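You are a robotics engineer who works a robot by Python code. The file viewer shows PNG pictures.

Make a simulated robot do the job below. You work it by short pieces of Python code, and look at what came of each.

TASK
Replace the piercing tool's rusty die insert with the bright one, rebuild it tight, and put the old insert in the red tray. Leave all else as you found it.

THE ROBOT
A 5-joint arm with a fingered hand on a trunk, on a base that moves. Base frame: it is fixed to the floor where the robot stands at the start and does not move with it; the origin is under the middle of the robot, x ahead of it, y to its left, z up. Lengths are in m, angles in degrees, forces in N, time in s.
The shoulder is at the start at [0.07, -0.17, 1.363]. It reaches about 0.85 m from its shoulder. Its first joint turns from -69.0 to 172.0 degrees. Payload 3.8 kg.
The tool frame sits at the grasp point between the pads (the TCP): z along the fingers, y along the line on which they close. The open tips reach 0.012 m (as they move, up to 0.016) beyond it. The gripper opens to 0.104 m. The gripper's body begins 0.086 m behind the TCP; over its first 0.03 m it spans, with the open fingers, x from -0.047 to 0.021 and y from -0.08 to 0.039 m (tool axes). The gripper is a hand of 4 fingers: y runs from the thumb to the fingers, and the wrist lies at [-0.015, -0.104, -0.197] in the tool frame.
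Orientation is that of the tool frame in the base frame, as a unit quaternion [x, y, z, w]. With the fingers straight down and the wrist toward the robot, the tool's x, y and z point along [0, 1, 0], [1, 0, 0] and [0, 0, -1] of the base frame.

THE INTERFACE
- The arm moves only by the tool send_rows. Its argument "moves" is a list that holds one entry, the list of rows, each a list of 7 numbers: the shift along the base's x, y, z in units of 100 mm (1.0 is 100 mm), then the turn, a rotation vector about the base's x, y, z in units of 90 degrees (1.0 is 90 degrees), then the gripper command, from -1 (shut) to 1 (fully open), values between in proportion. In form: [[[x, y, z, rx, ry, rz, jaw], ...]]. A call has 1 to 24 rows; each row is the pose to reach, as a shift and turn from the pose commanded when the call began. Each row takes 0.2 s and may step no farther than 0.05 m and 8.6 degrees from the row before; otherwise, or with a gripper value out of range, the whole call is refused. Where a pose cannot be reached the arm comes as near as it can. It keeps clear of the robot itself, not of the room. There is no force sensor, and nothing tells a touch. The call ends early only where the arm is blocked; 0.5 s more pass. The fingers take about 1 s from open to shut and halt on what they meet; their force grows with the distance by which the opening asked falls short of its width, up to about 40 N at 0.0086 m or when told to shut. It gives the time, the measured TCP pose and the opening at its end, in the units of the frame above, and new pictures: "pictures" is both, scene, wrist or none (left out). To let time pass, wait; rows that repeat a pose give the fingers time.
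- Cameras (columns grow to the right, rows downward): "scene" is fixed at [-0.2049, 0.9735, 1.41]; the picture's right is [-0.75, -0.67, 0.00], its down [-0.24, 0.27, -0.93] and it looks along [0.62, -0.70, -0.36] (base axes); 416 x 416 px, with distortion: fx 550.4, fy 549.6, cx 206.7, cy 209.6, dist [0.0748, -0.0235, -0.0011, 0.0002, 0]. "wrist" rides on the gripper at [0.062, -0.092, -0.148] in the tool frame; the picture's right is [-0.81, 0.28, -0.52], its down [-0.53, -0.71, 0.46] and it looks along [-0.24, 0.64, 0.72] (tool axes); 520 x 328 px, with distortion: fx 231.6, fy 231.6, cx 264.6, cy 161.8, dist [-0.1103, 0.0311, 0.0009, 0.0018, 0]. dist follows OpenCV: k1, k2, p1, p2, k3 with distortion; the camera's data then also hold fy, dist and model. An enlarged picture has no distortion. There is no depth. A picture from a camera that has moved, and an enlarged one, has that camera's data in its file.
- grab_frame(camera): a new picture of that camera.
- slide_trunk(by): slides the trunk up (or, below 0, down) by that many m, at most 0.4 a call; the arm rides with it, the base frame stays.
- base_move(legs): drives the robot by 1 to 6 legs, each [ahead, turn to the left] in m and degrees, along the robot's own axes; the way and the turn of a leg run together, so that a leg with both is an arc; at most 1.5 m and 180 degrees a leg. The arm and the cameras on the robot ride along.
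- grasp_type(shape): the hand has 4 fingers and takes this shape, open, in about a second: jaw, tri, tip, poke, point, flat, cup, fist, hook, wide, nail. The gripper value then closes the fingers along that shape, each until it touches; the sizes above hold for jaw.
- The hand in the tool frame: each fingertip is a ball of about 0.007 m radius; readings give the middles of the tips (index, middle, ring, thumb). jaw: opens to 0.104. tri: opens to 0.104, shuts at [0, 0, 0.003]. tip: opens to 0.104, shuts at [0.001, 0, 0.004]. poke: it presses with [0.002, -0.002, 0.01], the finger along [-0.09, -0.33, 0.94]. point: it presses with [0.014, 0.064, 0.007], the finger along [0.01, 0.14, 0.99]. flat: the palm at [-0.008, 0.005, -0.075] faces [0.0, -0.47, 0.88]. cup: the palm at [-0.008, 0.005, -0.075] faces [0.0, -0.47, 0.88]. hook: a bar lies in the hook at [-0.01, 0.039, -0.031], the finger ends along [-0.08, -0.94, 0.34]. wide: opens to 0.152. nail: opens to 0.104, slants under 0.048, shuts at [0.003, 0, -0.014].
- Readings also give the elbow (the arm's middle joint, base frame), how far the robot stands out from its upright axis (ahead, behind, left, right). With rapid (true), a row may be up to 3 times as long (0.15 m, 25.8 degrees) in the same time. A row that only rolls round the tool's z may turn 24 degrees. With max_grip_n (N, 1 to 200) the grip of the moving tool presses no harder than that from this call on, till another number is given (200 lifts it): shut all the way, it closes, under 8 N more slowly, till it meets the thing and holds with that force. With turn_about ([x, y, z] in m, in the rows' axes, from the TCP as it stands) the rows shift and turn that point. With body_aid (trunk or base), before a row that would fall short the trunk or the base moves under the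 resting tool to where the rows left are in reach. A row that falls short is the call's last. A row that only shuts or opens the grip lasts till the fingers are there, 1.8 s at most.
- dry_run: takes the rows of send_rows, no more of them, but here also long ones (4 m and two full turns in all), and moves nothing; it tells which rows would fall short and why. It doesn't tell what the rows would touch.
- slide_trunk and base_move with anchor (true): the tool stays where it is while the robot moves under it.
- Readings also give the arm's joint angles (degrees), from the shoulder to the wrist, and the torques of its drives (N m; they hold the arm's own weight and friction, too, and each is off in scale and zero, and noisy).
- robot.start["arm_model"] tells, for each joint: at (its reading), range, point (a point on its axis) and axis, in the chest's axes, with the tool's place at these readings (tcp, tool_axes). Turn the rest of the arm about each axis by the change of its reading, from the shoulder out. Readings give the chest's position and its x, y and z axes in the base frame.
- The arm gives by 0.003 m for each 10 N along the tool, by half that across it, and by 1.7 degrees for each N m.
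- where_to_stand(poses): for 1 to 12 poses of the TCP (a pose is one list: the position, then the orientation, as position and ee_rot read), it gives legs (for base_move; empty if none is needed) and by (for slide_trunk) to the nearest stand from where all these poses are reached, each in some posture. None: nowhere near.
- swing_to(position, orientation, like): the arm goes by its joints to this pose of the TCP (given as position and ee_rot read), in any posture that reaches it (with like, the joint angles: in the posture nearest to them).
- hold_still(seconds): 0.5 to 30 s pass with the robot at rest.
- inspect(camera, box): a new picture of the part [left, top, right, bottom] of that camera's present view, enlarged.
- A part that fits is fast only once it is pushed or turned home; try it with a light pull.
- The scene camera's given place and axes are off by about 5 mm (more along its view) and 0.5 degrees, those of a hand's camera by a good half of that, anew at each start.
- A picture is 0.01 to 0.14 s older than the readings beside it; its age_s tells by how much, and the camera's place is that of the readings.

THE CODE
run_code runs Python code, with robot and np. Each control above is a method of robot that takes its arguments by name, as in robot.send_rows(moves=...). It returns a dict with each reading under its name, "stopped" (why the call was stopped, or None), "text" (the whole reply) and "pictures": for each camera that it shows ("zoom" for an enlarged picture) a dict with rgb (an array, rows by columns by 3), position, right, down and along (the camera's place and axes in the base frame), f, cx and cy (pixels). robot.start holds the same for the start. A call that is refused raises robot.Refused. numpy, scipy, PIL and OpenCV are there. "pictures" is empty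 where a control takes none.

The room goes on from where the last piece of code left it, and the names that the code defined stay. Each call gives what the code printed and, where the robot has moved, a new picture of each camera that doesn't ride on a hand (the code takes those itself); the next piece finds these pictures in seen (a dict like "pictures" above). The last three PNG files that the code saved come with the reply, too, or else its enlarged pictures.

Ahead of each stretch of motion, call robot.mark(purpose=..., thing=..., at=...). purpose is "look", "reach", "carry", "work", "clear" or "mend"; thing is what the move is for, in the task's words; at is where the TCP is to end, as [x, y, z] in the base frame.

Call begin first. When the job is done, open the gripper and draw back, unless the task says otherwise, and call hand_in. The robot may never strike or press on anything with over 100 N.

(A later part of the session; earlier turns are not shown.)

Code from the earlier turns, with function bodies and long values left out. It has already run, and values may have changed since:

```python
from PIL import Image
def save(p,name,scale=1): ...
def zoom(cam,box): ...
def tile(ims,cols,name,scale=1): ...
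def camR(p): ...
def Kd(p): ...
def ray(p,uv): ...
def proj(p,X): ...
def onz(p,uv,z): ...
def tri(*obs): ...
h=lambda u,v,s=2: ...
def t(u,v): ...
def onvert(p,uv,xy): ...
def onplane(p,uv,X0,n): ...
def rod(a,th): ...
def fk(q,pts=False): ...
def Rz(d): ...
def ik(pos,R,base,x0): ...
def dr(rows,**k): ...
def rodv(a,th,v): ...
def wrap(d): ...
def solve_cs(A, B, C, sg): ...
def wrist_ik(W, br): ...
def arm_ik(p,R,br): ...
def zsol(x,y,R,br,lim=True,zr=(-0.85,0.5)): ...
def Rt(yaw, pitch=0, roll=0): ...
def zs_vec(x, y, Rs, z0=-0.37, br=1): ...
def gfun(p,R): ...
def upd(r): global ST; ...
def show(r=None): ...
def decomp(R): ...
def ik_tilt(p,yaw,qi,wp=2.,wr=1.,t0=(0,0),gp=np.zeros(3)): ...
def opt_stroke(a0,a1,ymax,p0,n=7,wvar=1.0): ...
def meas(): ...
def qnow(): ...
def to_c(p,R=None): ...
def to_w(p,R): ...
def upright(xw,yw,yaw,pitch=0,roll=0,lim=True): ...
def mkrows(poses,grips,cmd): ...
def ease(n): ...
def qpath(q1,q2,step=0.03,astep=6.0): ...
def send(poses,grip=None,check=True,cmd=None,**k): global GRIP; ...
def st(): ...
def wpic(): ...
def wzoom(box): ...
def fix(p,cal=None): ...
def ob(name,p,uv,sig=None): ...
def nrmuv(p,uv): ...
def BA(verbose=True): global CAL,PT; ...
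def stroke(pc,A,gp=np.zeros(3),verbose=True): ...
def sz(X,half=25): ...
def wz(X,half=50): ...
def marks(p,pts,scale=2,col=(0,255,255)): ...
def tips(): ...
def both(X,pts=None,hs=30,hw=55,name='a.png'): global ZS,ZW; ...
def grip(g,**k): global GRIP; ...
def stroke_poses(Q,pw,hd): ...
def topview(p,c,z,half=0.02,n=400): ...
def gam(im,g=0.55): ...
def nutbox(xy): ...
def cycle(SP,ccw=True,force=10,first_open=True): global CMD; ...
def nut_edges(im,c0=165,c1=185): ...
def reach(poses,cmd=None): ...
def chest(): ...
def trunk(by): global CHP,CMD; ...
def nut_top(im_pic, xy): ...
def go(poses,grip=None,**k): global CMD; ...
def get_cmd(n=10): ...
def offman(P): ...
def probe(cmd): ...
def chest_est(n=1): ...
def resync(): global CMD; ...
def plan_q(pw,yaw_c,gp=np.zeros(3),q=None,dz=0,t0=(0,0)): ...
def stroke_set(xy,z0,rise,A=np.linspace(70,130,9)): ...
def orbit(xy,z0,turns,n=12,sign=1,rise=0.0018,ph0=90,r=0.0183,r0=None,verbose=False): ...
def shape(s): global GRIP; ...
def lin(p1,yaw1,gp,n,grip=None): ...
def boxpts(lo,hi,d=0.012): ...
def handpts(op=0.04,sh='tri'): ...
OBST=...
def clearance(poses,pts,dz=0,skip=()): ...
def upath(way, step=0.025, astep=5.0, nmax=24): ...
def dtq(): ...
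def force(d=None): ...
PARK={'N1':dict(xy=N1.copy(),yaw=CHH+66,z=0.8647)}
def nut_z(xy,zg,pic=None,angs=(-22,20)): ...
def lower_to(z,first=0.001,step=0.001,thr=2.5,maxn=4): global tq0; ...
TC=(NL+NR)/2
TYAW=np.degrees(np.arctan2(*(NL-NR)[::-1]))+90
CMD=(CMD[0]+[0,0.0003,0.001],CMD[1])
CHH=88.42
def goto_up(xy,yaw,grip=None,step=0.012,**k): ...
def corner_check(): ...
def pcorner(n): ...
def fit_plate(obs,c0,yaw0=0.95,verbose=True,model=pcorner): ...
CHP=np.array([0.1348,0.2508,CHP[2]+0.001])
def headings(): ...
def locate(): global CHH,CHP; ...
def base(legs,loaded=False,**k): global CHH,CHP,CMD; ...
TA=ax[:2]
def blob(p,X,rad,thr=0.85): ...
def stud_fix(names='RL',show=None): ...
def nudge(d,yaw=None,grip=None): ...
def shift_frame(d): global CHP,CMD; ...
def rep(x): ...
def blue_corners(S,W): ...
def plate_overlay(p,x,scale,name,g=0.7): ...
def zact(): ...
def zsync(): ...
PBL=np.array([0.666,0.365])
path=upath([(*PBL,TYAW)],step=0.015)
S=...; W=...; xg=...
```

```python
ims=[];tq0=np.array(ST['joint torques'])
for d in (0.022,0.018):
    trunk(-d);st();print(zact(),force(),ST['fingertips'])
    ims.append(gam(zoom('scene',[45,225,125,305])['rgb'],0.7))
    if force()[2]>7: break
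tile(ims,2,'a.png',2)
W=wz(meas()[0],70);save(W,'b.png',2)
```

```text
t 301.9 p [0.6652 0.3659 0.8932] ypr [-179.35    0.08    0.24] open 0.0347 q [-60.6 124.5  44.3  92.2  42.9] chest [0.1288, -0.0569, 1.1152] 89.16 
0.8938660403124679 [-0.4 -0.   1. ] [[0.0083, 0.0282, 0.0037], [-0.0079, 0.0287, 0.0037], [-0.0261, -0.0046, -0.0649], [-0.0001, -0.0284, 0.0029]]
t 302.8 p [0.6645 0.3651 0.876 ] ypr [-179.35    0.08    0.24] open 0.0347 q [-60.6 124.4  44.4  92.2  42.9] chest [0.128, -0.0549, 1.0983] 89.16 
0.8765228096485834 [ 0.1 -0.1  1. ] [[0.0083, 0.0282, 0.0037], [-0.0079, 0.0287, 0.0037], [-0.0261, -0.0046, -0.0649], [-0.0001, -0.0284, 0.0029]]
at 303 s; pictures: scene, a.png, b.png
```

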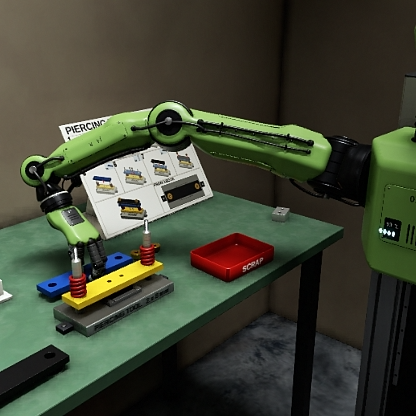

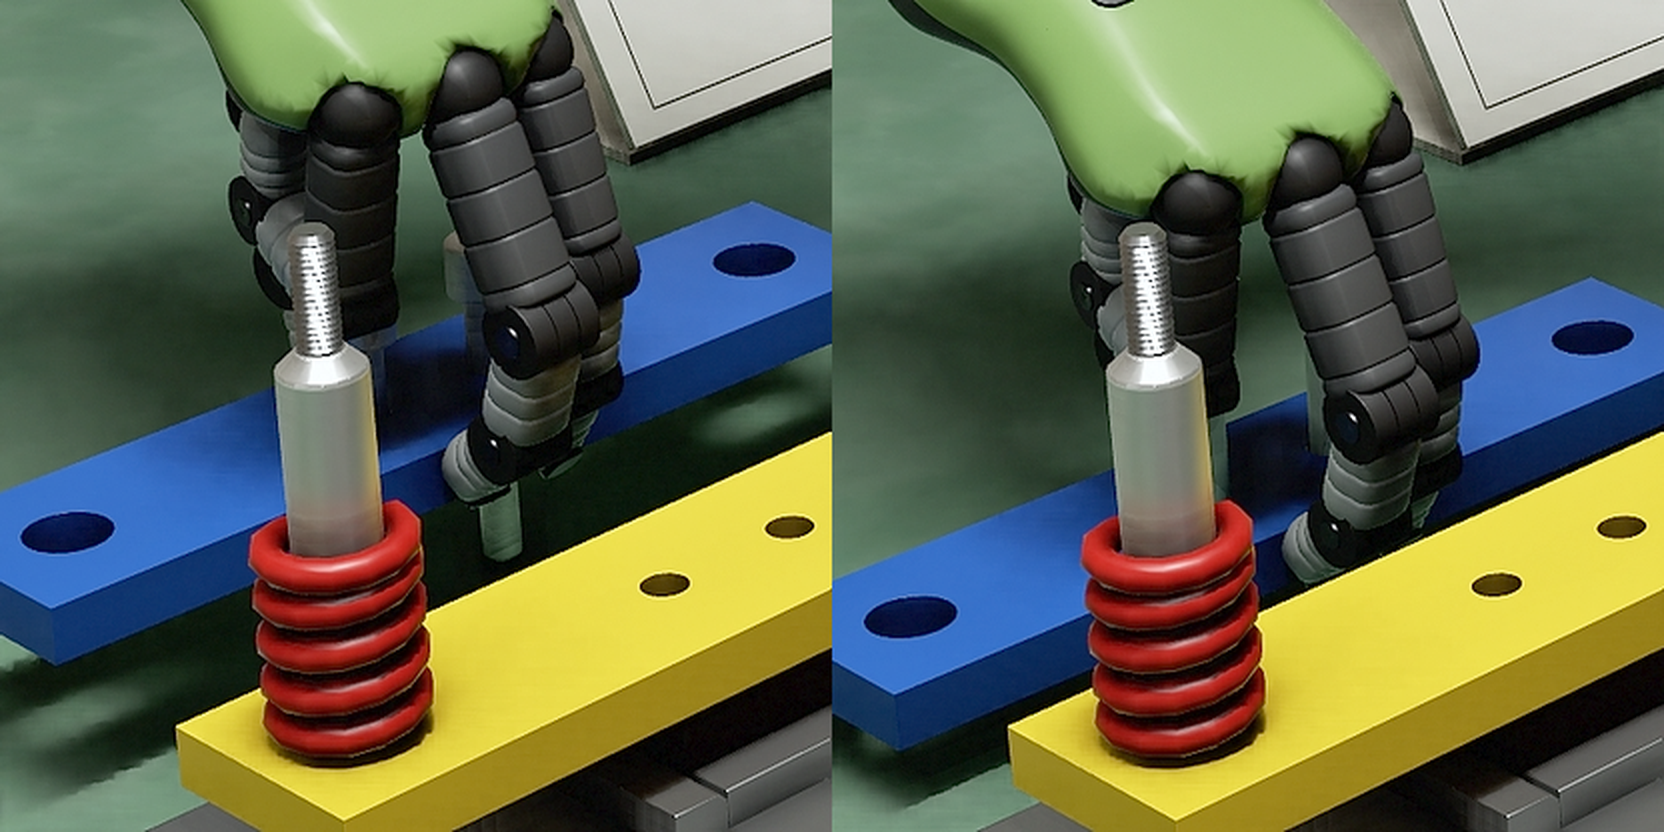

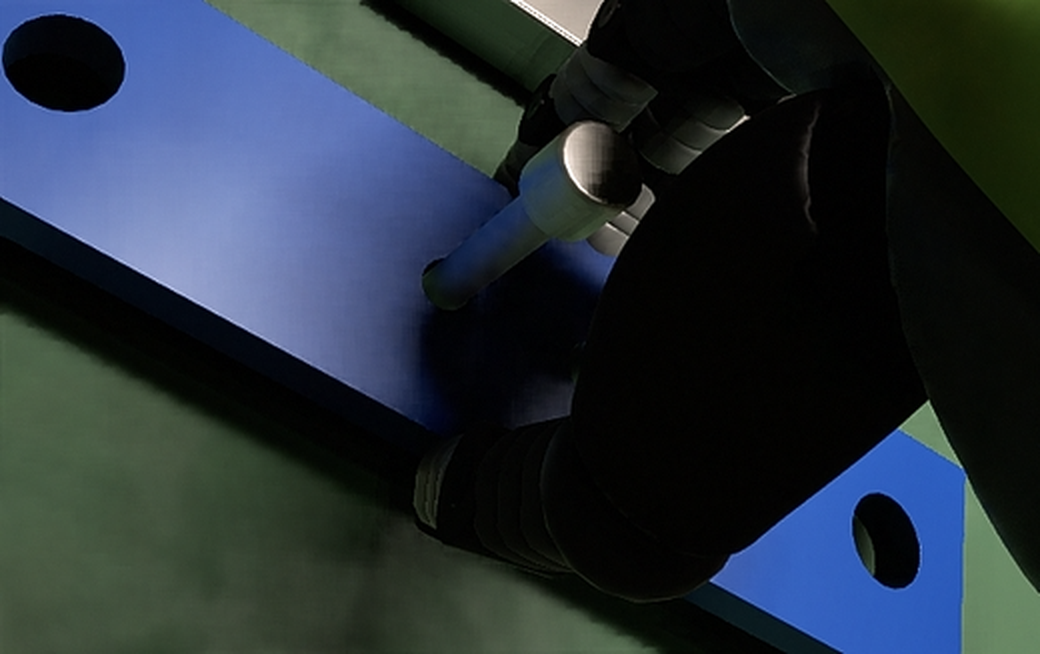

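```python
trunk(-0.0125);st();print(zact(),force(),ST['fingertips'])
for k in range(3):
    if force()[2]>8.5: break
    trunk(-0.003 if k==0 else -0.002);st();print(zact(),force(),ST['fingertips'])
W=wpic();save(W,'b.png',2)
```

```text
t 304.1 p [0.6656 0.366  0.8621] ypr [-179.35    0.16    0.33] open 0.0347 q [-60.6 124.4  44.2  92.3  42.9] chest [0.128, -0.056, 1.0856] 89.16 
0.8635742225379276 [-0.8  0.4  0.9] [[0.0083, 0.0282, 0.0037], [-0.0079, 0.0287, 0.0037], [-0.0261, -0.0046, -0.0649], [-0.0001, -0.0284, 0.0029]]
t 304.7 p [0.666  0.3666 0.8618] ypr [-179.35    0.16    0.33] open 0.0347 q [-60.5 124.5  44.   92.6  43. ] chest [0.1289, -0.0565, 1.0823] 89.16 
0.8627515041948923 [ 0.  -0.7  6.2] [[0.0083, 0.0282, 0.0037], [-0.0079, 0.0287, 0.0037], [-0.0261, -0.0046, -0.0649], [0.0006, -0.0288, 0.0025]]
t 305.3 p [0.6658 0.3665 0.8617] ypr [-179.35    0.24    0.08] open 0.0345 q [-60.5 124.5  44.1  92.4  42.9] chest [0.1286, -0.0568, 1.0826] 89.16 
0.8625566281316557 [ 2.2  1.9 13.9] [[0.009, 0.0275, 0.0039], [-0.0079, 0.0287, 0.0037], [-0.0261, -0.0046, -0.0649], [0.0006, -0.0288, 0.0025]]
at 305 s; pictures: scene, b.png
```

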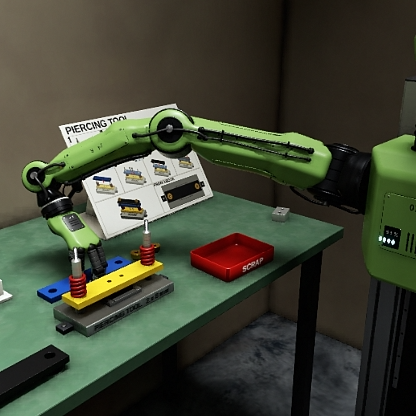

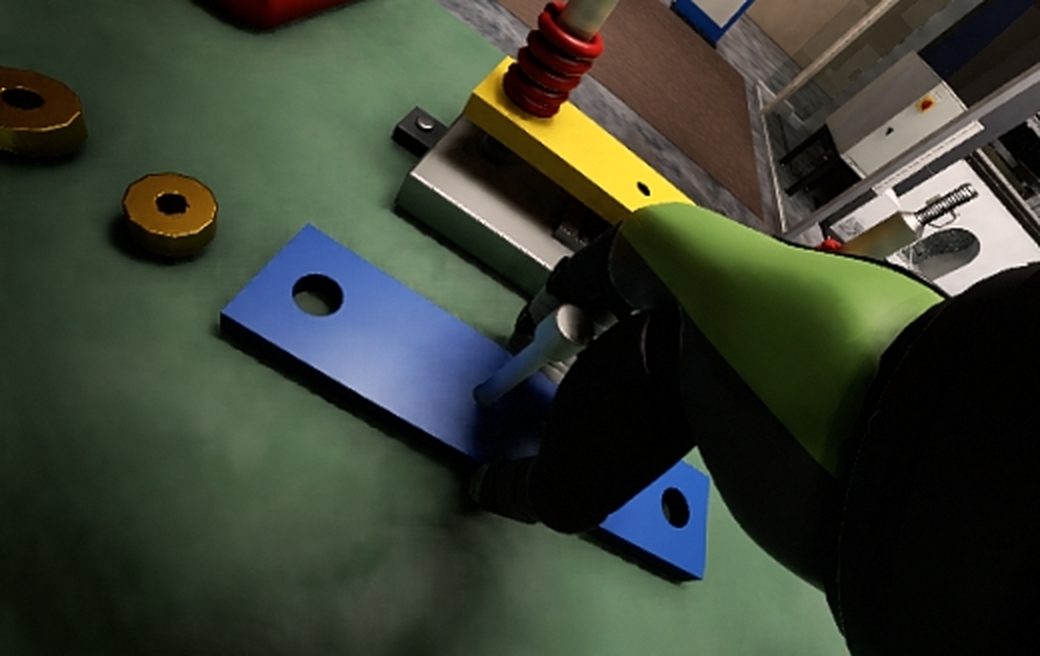

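```python
robot.mark(purpose='clear',thing='blue punch plate',at=[*PBL,1.04])
grip(0.2);st();PARK['blue']=dict(img=wpic(),meas=meas(),cmd=CMD)
go(lin(CMD[0]+[0,0.003,0.003],wrap(decomp(CMD[1])[0]-CHH),np.zeros(3),1));st()
trunk(0.008);st()
S=zoom('scene',[45,225,125,305]);Image.fromarray(gam(marks(S,None,2.5),0.6)).save('a.png')
W=wz(meas()[0],70);save(W,'b.png',2)
```

```text
t 306.8 p [0.6625 0.3634 0.8615] ypr [-179.19    0.08    0.08] open 0.0597 q [-60.4 124.4  44.5  92.2  42.8] chest [0.1278, -0.058, 1.0818] 89.16 
t 307.6 p [0.6642 0.3687 0.8625] ypr [-179.11    0.     -0.16] open 0.0507 q [-59.8 124.8  43.6  93.3  43.3] chest [0.1266, -0.0573, 1.0734] 89.16 
t 308.5 p [0.6666 0.3697 0.8694] ypr [-179.19    0.41   -0.24] open 0.0623 q [-59.9 124.7  43.6  93.1  43.2] chest [0.128, -0.0561, 1.0823] 89.16
at 308 s; pictures: scene, a.png, b.png
```

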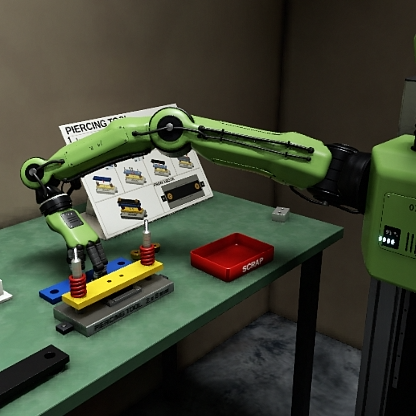

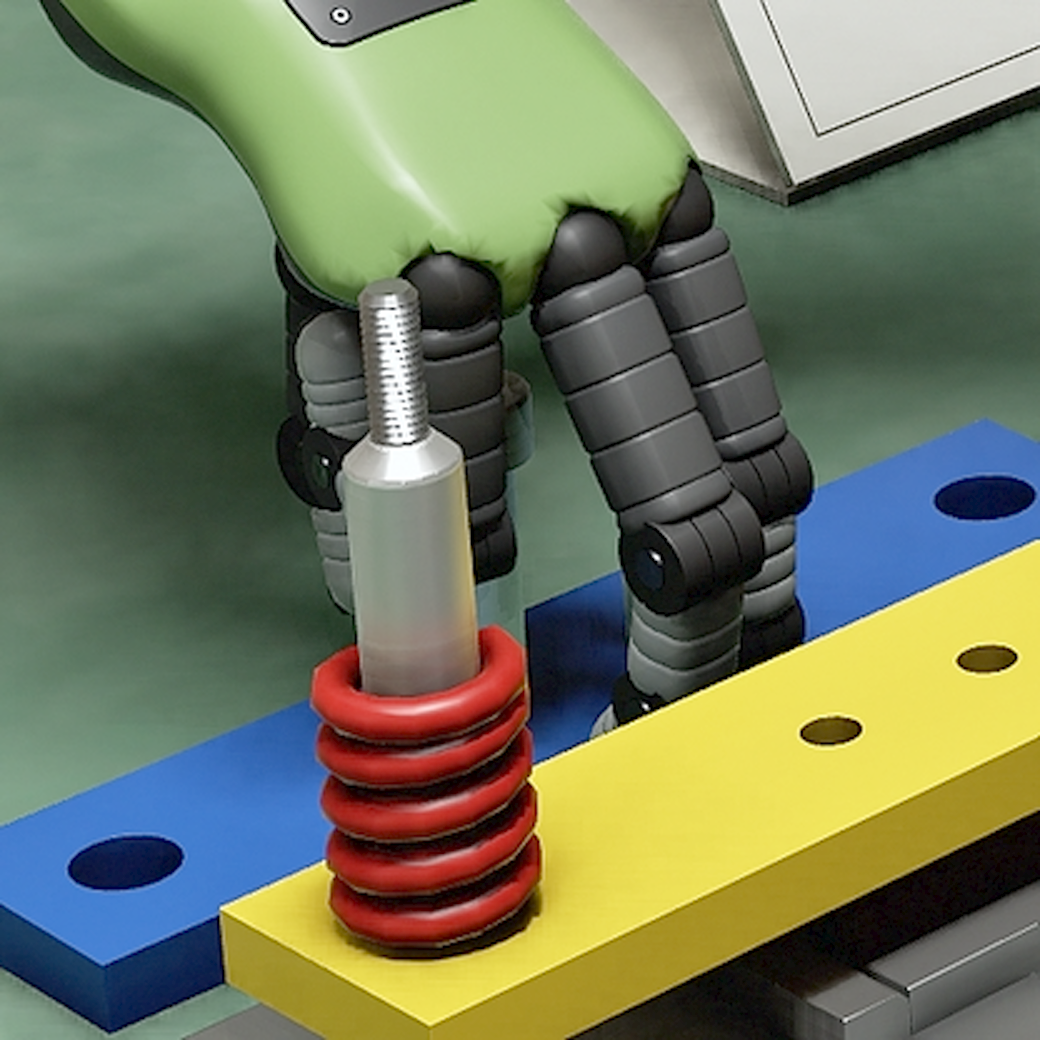

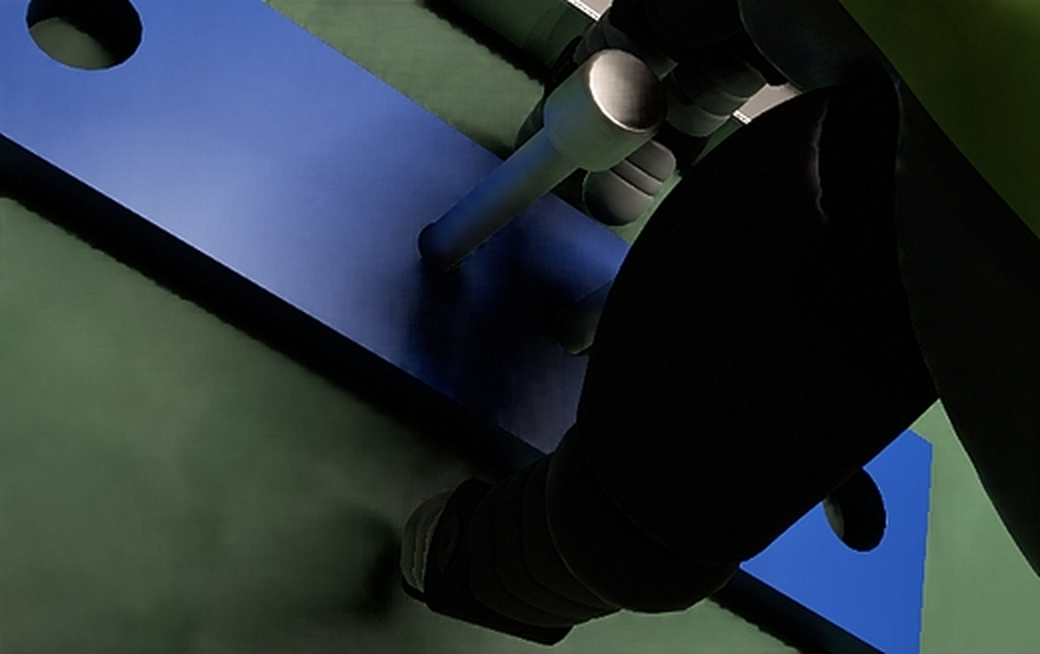

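```python
heads=[[0.666,0.381,0.92],[0.666,0.351,0.92]]
trunk(0.022);st()
S=zoom('scene',[45,215,125,295]);a=gam(marks(S,heads,2),0.6)
Image.fromarray(a).save('a.png')
```

```text
t 309.5 p [0.6646 0.3692 0.8915] ypr [-179.19    0.33   -0.16] open 0.0623 q [-59.9 124.8  43.7  92.9  43.2] chest [0.1277, -0.0561, 1.1049] 89.16
at 309 s; pictures: scene, a.png
```

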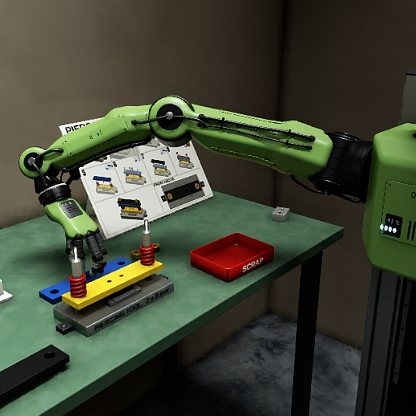

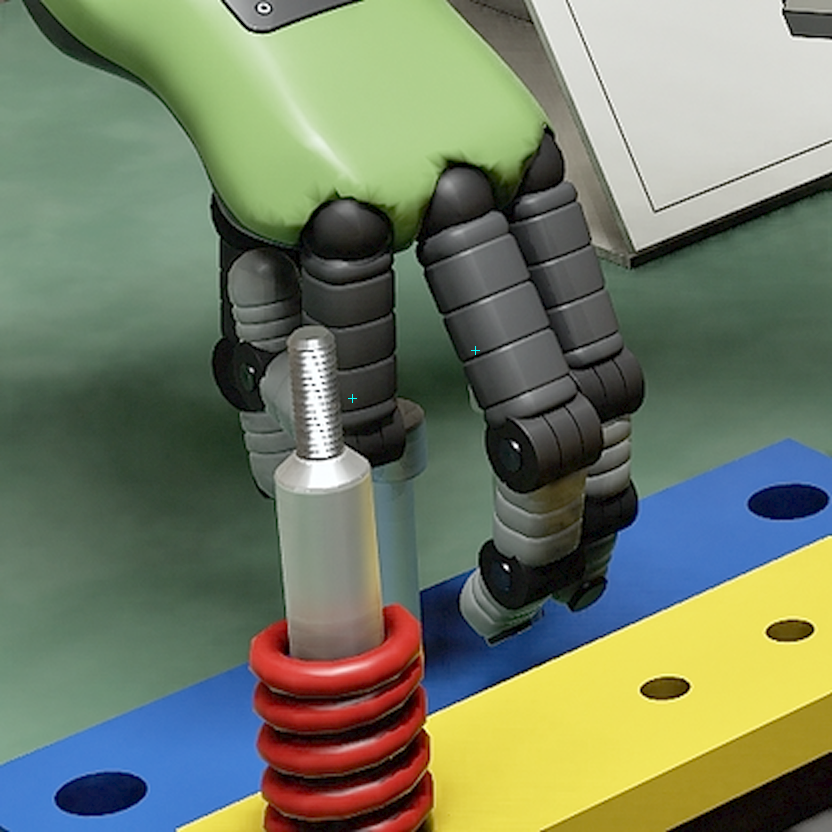

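```python
robot.mark(purpose='reach',thing='yellow stripper plate',at=[*TC,0.905])
trunk(0.135);st();zsync();resync()
del OBST['stack']
OBST['postL']=([0.531,0.455,0.85],[0.561,0.485,1.003]);OBST['postR']=([0.533,0.285,0.85],[0.563,0.315,1.003]);OBST['yellow']=([0.52,0.279,0.85],[0.573,0.491,0.908])
OBST['punches']=([0.65,0.335,0.85],[0.682,0.395,0.922]);OBST['blue']=([0.64,0.258,0.85],[0.692,0.472,0.863])
path=upath([(*TC,TYAW)],step=0.025);print([np.round(a[0],3) for a in path],clearance(path,handpts(0.07)))
if clearance(path,handpts(0.07))[0][0]>0.01:
    go(path,grip=0.3);st();zsync();o=stud_fix('R')
    S=zoom('scene',[25,205,175,355]);Image.fromarray(gam(marks(S,tips(),2.5),0.7)).save('b.png')
    W=wpic();plate_overlay(W,np.array([*TC,0.907,0,0,0.95]),2,'a.png',1)
```

```text
t 311.6 p [0.6661 0.3688 1.0263] ypr [-179.19    0.33   -0.16] open 0.0623 q [-60.  124.7  43.7  92.9  43.1] chest [0.1276, -0.0575, 1.2397] 89.16 
resync: dp [0.0001 0.0011 0.0043] drot [-0.19 -0.04 -0.08] off [ 0.0007 -0.0007] chest est-CHP [-0.     -0.0003  0.0001] [-0.0015 -0.0013 -0.0001]
[array([0.657, 0.37 , 1.017]), array([0.641, 0.372, 0.997]), array([0.618, 0.376, 0.978]), array([0.591, 0.379, 0.966]), array([0.565, 0.383, 0.961]), array([0.547, 0.385, 0.962])] ((0.0226, 'postL', 5), np.float64(0.1005))
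t 313.4 p [0.5447 0.3863 0.9617] ypr [-179.19    0.49    0.  ] open 0.0675 q [-54.6 128.9  75.   64.9  49.2] chest [0.1277, -0.0565, 1.2409] 89.16 
stud R dia 0.0061 true hand - read hand [ 0.0007 -0.0006] -> TCP [0.5454 0.3857] cmd [0.5471 0.3853]
at 313 s; pictures: scene, b.png, a.png
```

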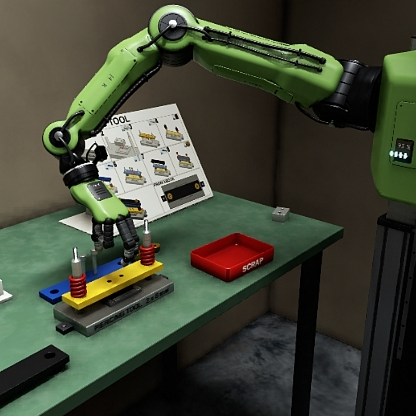

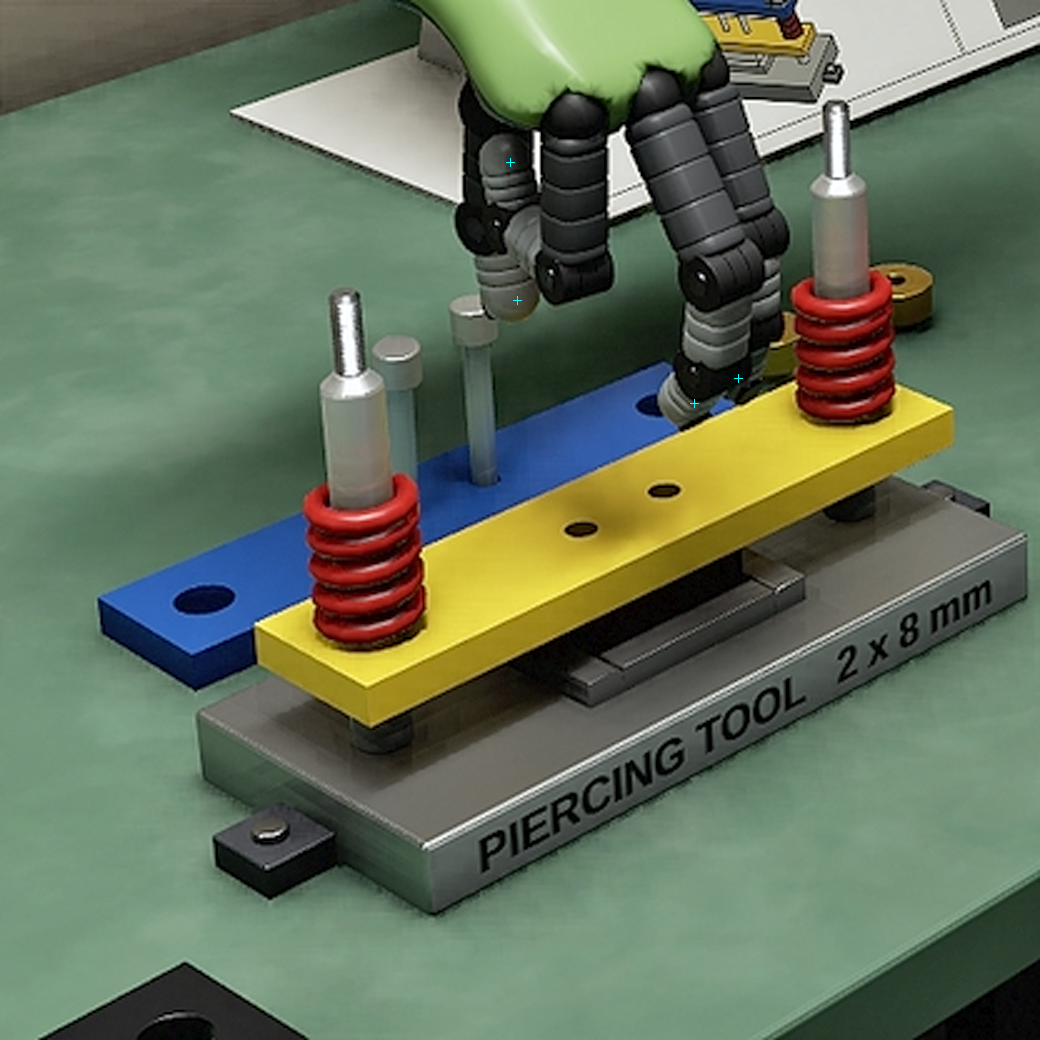

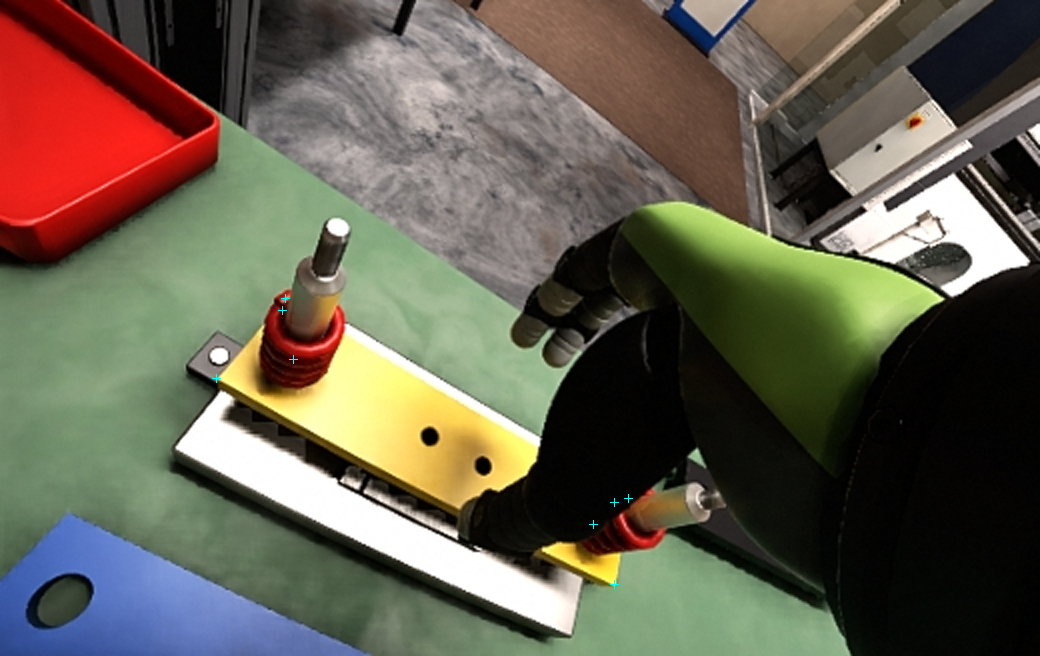

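```python
nudge([0.0012,-0.0012]);st();zsync()
trunk(0.9048-zact());st();print(zact(),tips()[:,2]);o=stud_fix('R')
robot.mark(purpose='carry',thing='yellow stripper plate with the springs off the posts',at=[*TC,1.03])
grip(-1,max_grip_n=36);st();print(ST['fingertips']);tq0=np.array(ST['joint torques'])
G_YEL0=wpic()
trunk(0.025);st();print(CMD[0],force(),ST['fingertips'])
S=zoom('scene',[40,205,180,345]);W=wpic()
xg=np.array([*TC,zact()+0.001,0,0,0.95])
plate_overlay(S,xg,2.5,'b.png');plate_overlay(W,xg,2,'a.png',1)
```

```text
t 314.1 p [0.547  0.3853 0.9601] ypr [-179.27    0.16   -0.16] open 0.0675 q [-54.8 128.6  74.8  64.9  48.9] chest [0.1278, -0.0565, 1.2406] 89.16 
t 315.4 p [0.5469 0.3843 0.9043] ypr [-179.27    0.16   -0.16] open 0.0675 q [-54.8 128.6  74.8  65.   48.8] chest [0.1269, -0.0568, 1.1852] 89.16 
0.9047856109082985 [0.9006 0.9001 0.9608 0.9008]
stud R dia 0.0037 true hand - read hand [ 0.001 -0.004] -> TCP [0.5479 0.3803] cmd [0.5483 0.3841]
t 317.6 p [0.5476 0.3841 0.9054] ypr [-179.19    0.41   -0.08] open 0.035 q [-55.  128.6  74.7  65.   48.8] chest [0.1267, -0.0567, 1.1852] 89.16 
[[0.009, 0.0288, 0.0042], [-0.0077, 0.0286, 0.004], [-0.0253, -0.0067, -0.0636], [-0.0001, -0.0266, 0.0022]]
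t 318.5 p [0.5484 0.3848 0.9278] ypr [-179.19    0.08    0.08] open 0.0347 q [-55.1 128.4  74.8  65.   48.7] chest [0.1291, -0.0544, 1.2118] 89.16 
[0.5483 0.3841 0.9302] [ -2.5   1.6 -14.7] [[0.009, 0.0288, 0.0042], [-0.0077, 0.0286, 0.004], [-0.0251, -0.0041, -0.0651], [-0.0001, -0.0266, 0.0022]]
at 319 s; pictures: scene, b.png, a.png
```

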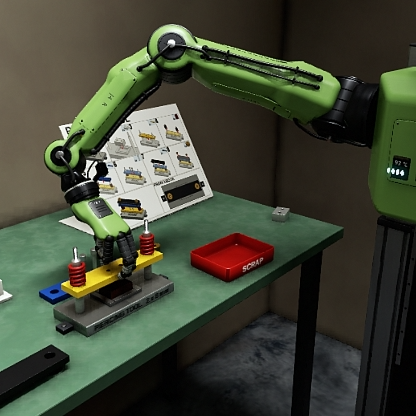

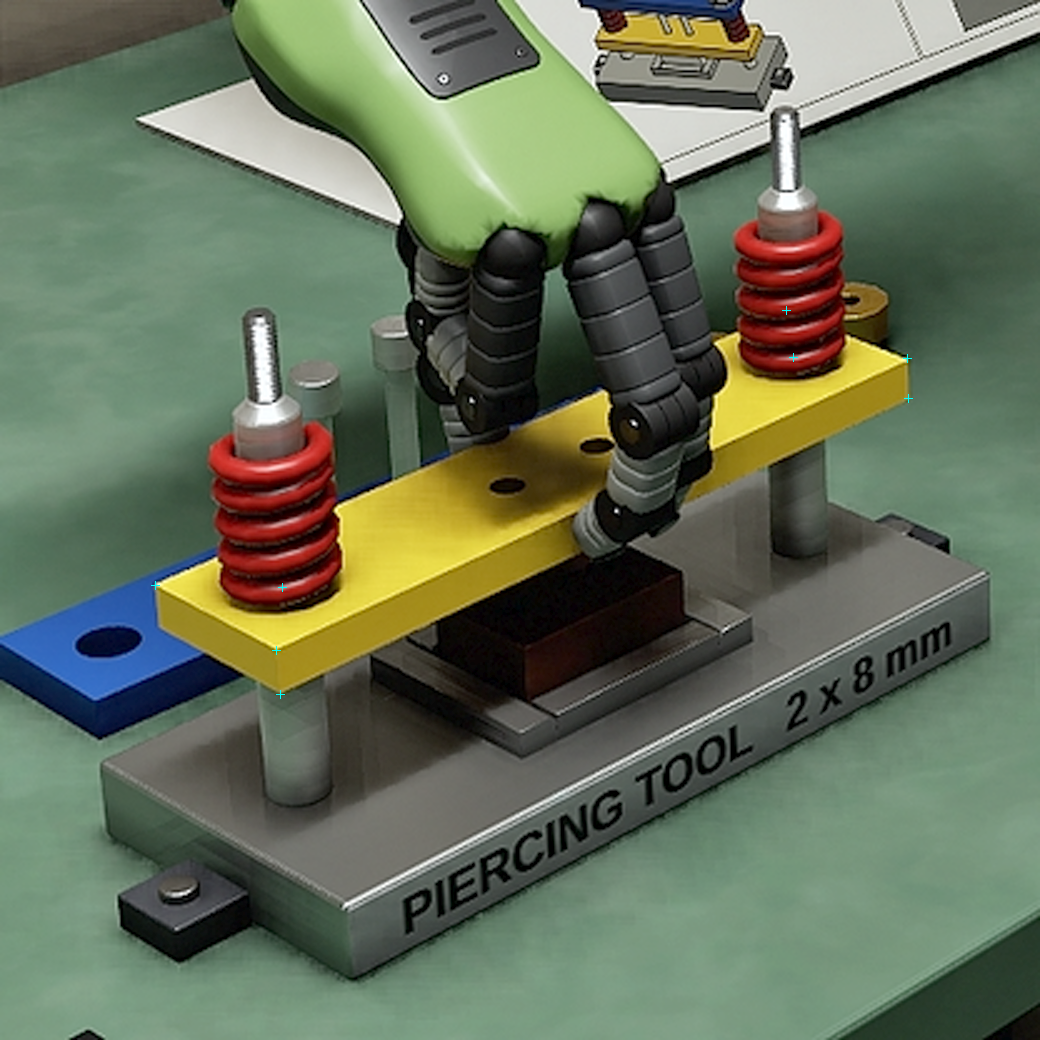

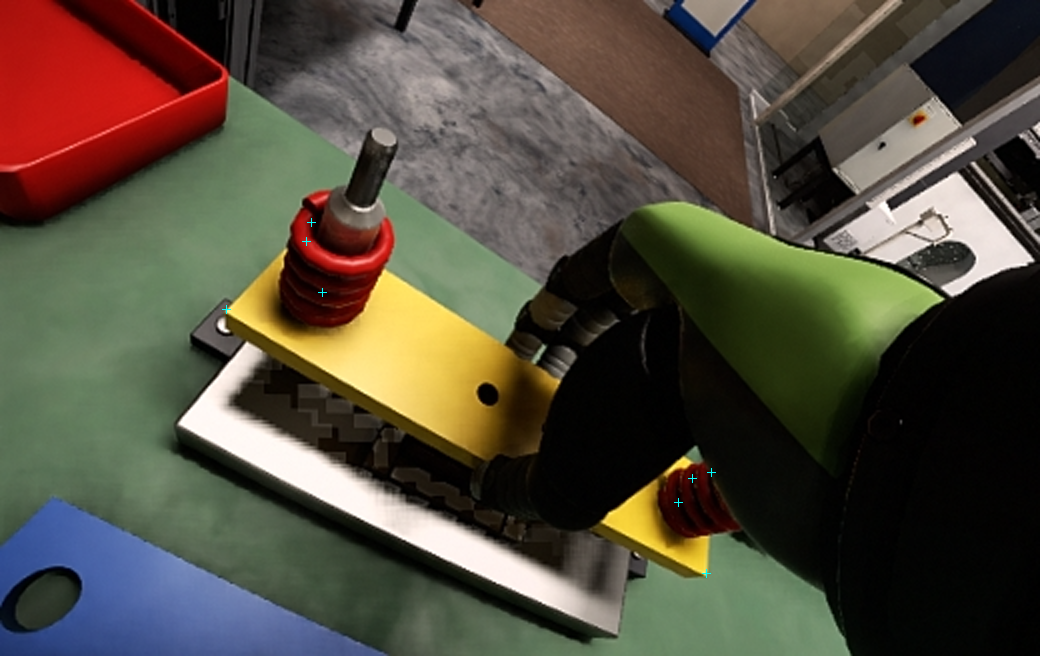

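```python
trunk(0.05);st();print(force())
if force()[2]>-20:
    trunk(0.057);st();print(force(),ST['fingertips'])
S=zoom('scene',[35,155,185,305]);W=wpic();G_YEL1=W
xg=np.array([*TC,zact()+0.001,0,0,0.95])
plate_overlay(S,xg,2.5,'b.png');plate_overlay(W,xg,2,'a.png',1)
SI=sz([*TC,0.885],32);Image.fromarray(gam(marks(SI,[[*TC,0.895]],2.5),0.6)).save('c.png')
```

```text
t 319.7 p [0.5476 0.3843 0.9785] ypr [-179.19    0.08    0.08] open 0.0345 q [-55.  128.3  74.8  65.   48.7] chest [0.1283, -0.0555, 1.2617] 89.16 
[ -0.8   2.1 -14.2]
t 321.0 p [0.5497 0.384  1.0355] ypr [-179.19    0.08    0.08] open 0.0342 q [-55.  128.3  74.7  65.1  48.6] chest [0.1288, -0.056, 1.3189] 89.16 
[  1.9   2.  -15.4] [[0.0081, 0.0283, 0.0043], [-0.0077, 0.0286, 0.004], [-0.0251, -0.0041, -0.0651], [-0.0007, -0.0278, 0.0025]]
at 321 s; pictures: scene, b.png, a.png, c.png
```

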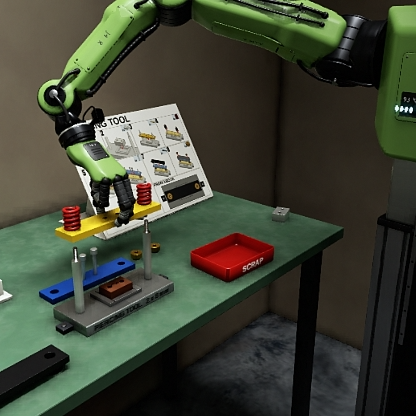

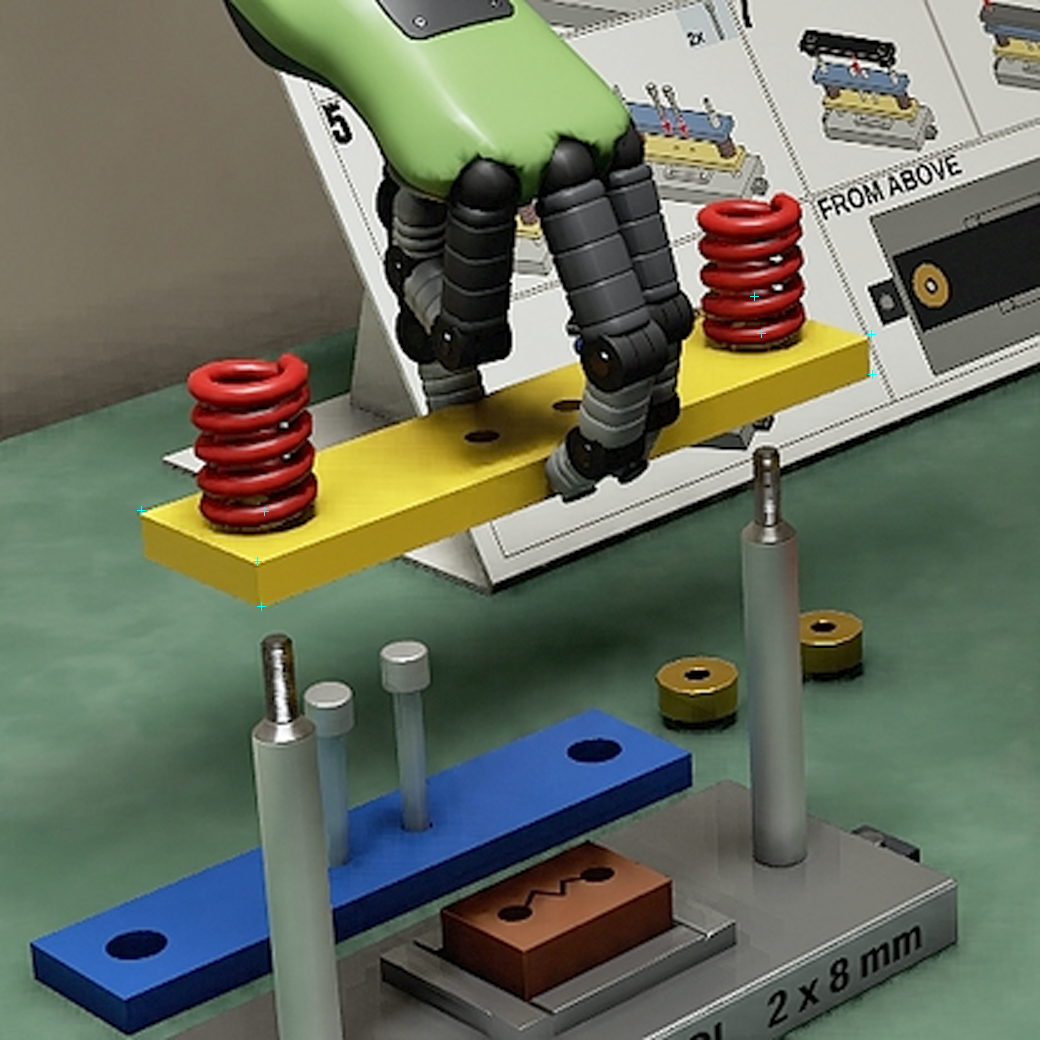

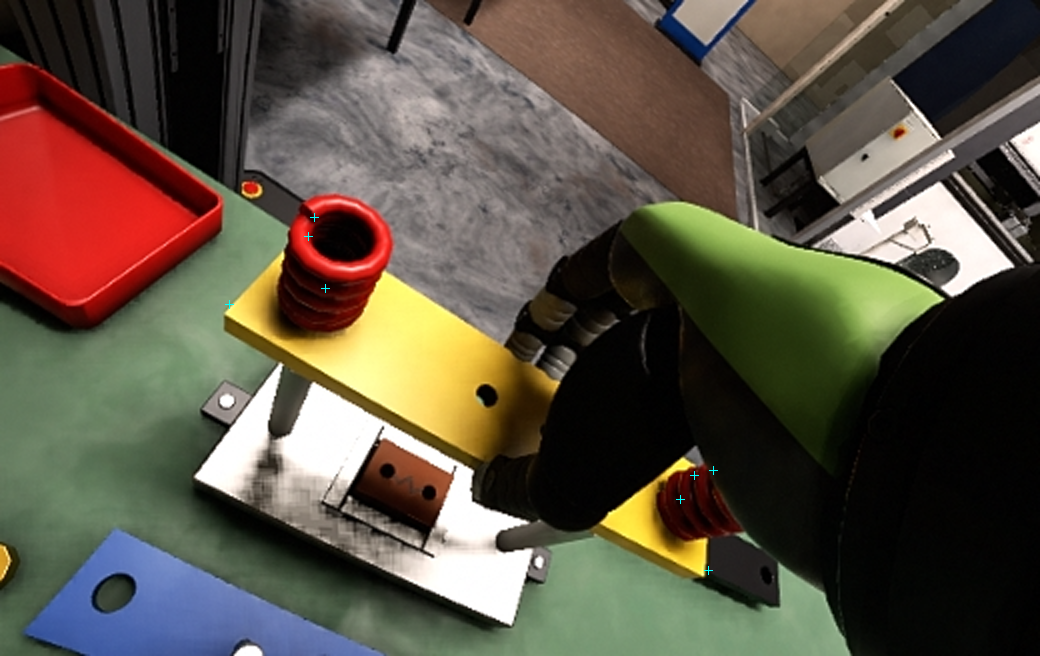

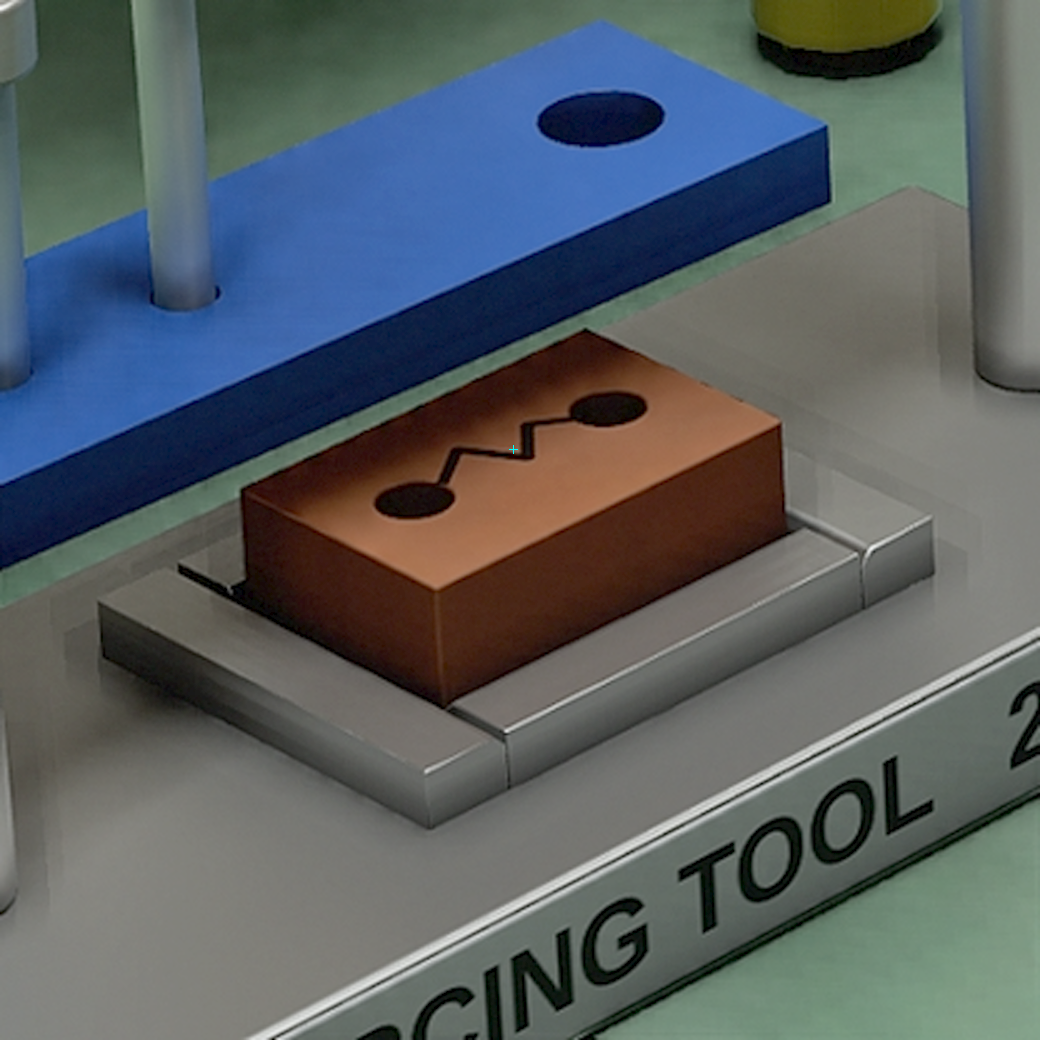

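```python
OLD_SEAT=SI
for uv in [(437,589),(242,490),(780,424),(586,330),(414,500),(609,409)]: print(onz(fix(SI),h(*uv,2.5),0.8948))
PY=np.array([0.574,0.675])
robot.mark(purpose='carry',thing='yellow stripper plate with the springs to the table left of the tool',at=[*PY,0.861])
base([[0.285,0]],loaded=True);st()
W=wpic();save(W,'a.png',2)
P=to_w(*fk(qnow()));print(P[0],CMD[0],probe(CMD)[::2])
```

```text
[0.5279 0.4125 0.8948]
[0.5633 0.4128 0.8948]
[0.5284 0.3598 0.8948]
[0.564  0.3598 0.8948]
[0.5464 0.4009 0.8948]
[0.5464 0.371  0.8948]
headings [89.29 89.12 89.1 ] est [0.1332 0.2234 1.3188] chest [0.1328 0.224  1.3185] CHP [0.1332 0.2236 1.3168]
t 323.1 p [0.5525 0.6632 1.0373] ypr [-179.03    0.16    0.  ] open 0.0339 q [-55.  128.3  74.7  65.2  48.7] chest [0.1328, 0.224, 1.3185] 89.2 
[0.5525 0.6634 1.0353] [0.5521 0.6641 1.0372] (np.float64(0.00016666666666666682), [np.float64(0.0006666666666666673), np.float64(-0.00033333333333333365)])
at 323 s; pictures: scene, a.png
```

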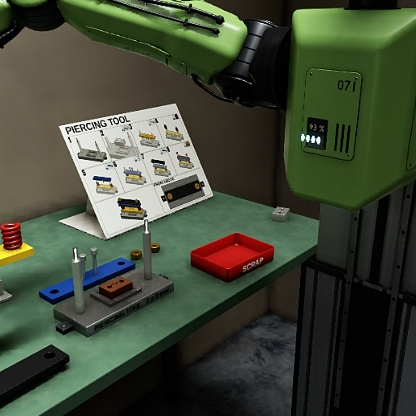

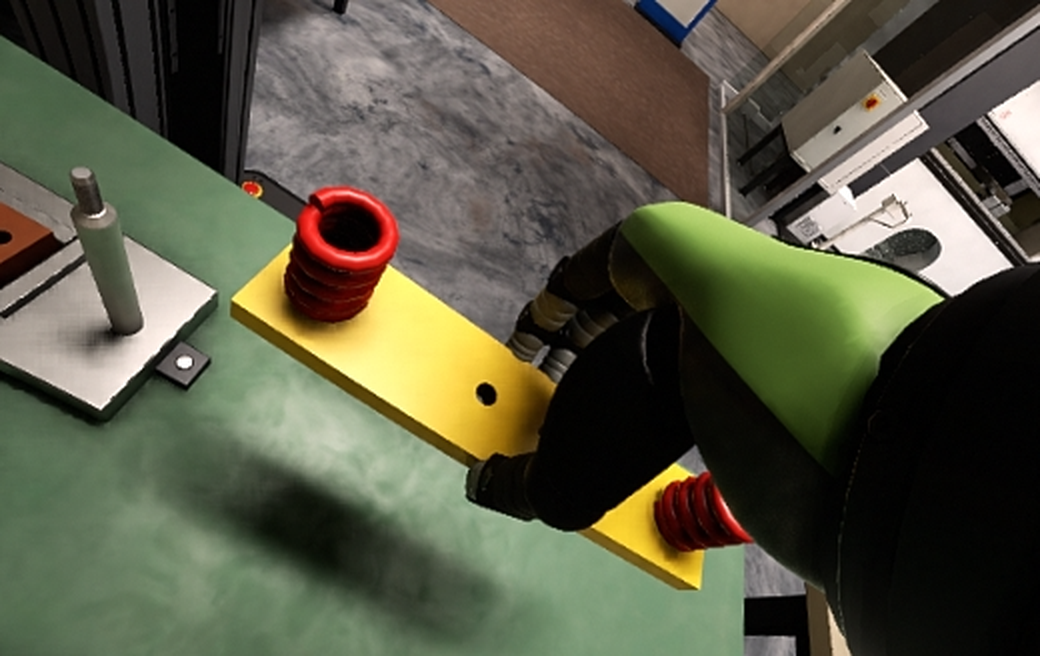

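```python
zsync();PY=np.array([0.574,0.664])
go(upath([(*PY,TYAW)],step=0.008));st();tq0=np.array(ST['joint torques'])
trunk(0.869-zact());st();print(force(),ST['fingertips'])
tq0=np.array(ST['joint torques'])
trunk(-0.009);st();print(zact(),force())
for k in range(3):
    if force()[2]>8.5: break
    trunk(-0.002);st();print(zact(),force())
W=wpic();save(W,'b.png',2)
```

```text
t 324.6 p [0.5733 0.6639 1.0406] ypr [-179.03    0.24    0.08] open 0.0336 q [-56.5 127.4  70.2  68.6  47.1] chest [0.1334, 0.225, 1.3211] 89.2 
t 327.1 p [0.5733 0.6635 0.8705] ypr [-179.03    0.08    0.08] open 0.0327 q [-56.3 127.4  70.3  68.7  47.2] chest [0.1314, 0.2265, 1.1505] 89.2 
[-1.5  1.8  1.9] [[0.0089, 0.0285, 0.0044], [-0.0092, 0.0285, 0.0051], [-0.0251, -0.0041, -0.0651], [-0.0012, -0.0275, 0.0025]]
t 327.9 p [0.5735 0.6633 0.8621] ypr [-179.03   -0.16   -0.  ] open 0.0327 q [-56.3 127.3  70.1  69.1  47.1] chest [0.1335, 0.2247, 1.1439] 89.2 
0.8635165101425907 [-1.2 -1.4  5.1]
t 328.4 p [0.5732 0.6631 0.862 ] ypr [-179.03   -0.08   -0.24] open 0.0332 q [-56.2 127.2  70.3  68.8  47. ] chest [0.1323, 0.224, 1.1406] 89.2 
0.8616068717153815 [ 0.7 -1.2  9.2]
at 328 s; pictures: scene, b.png
```

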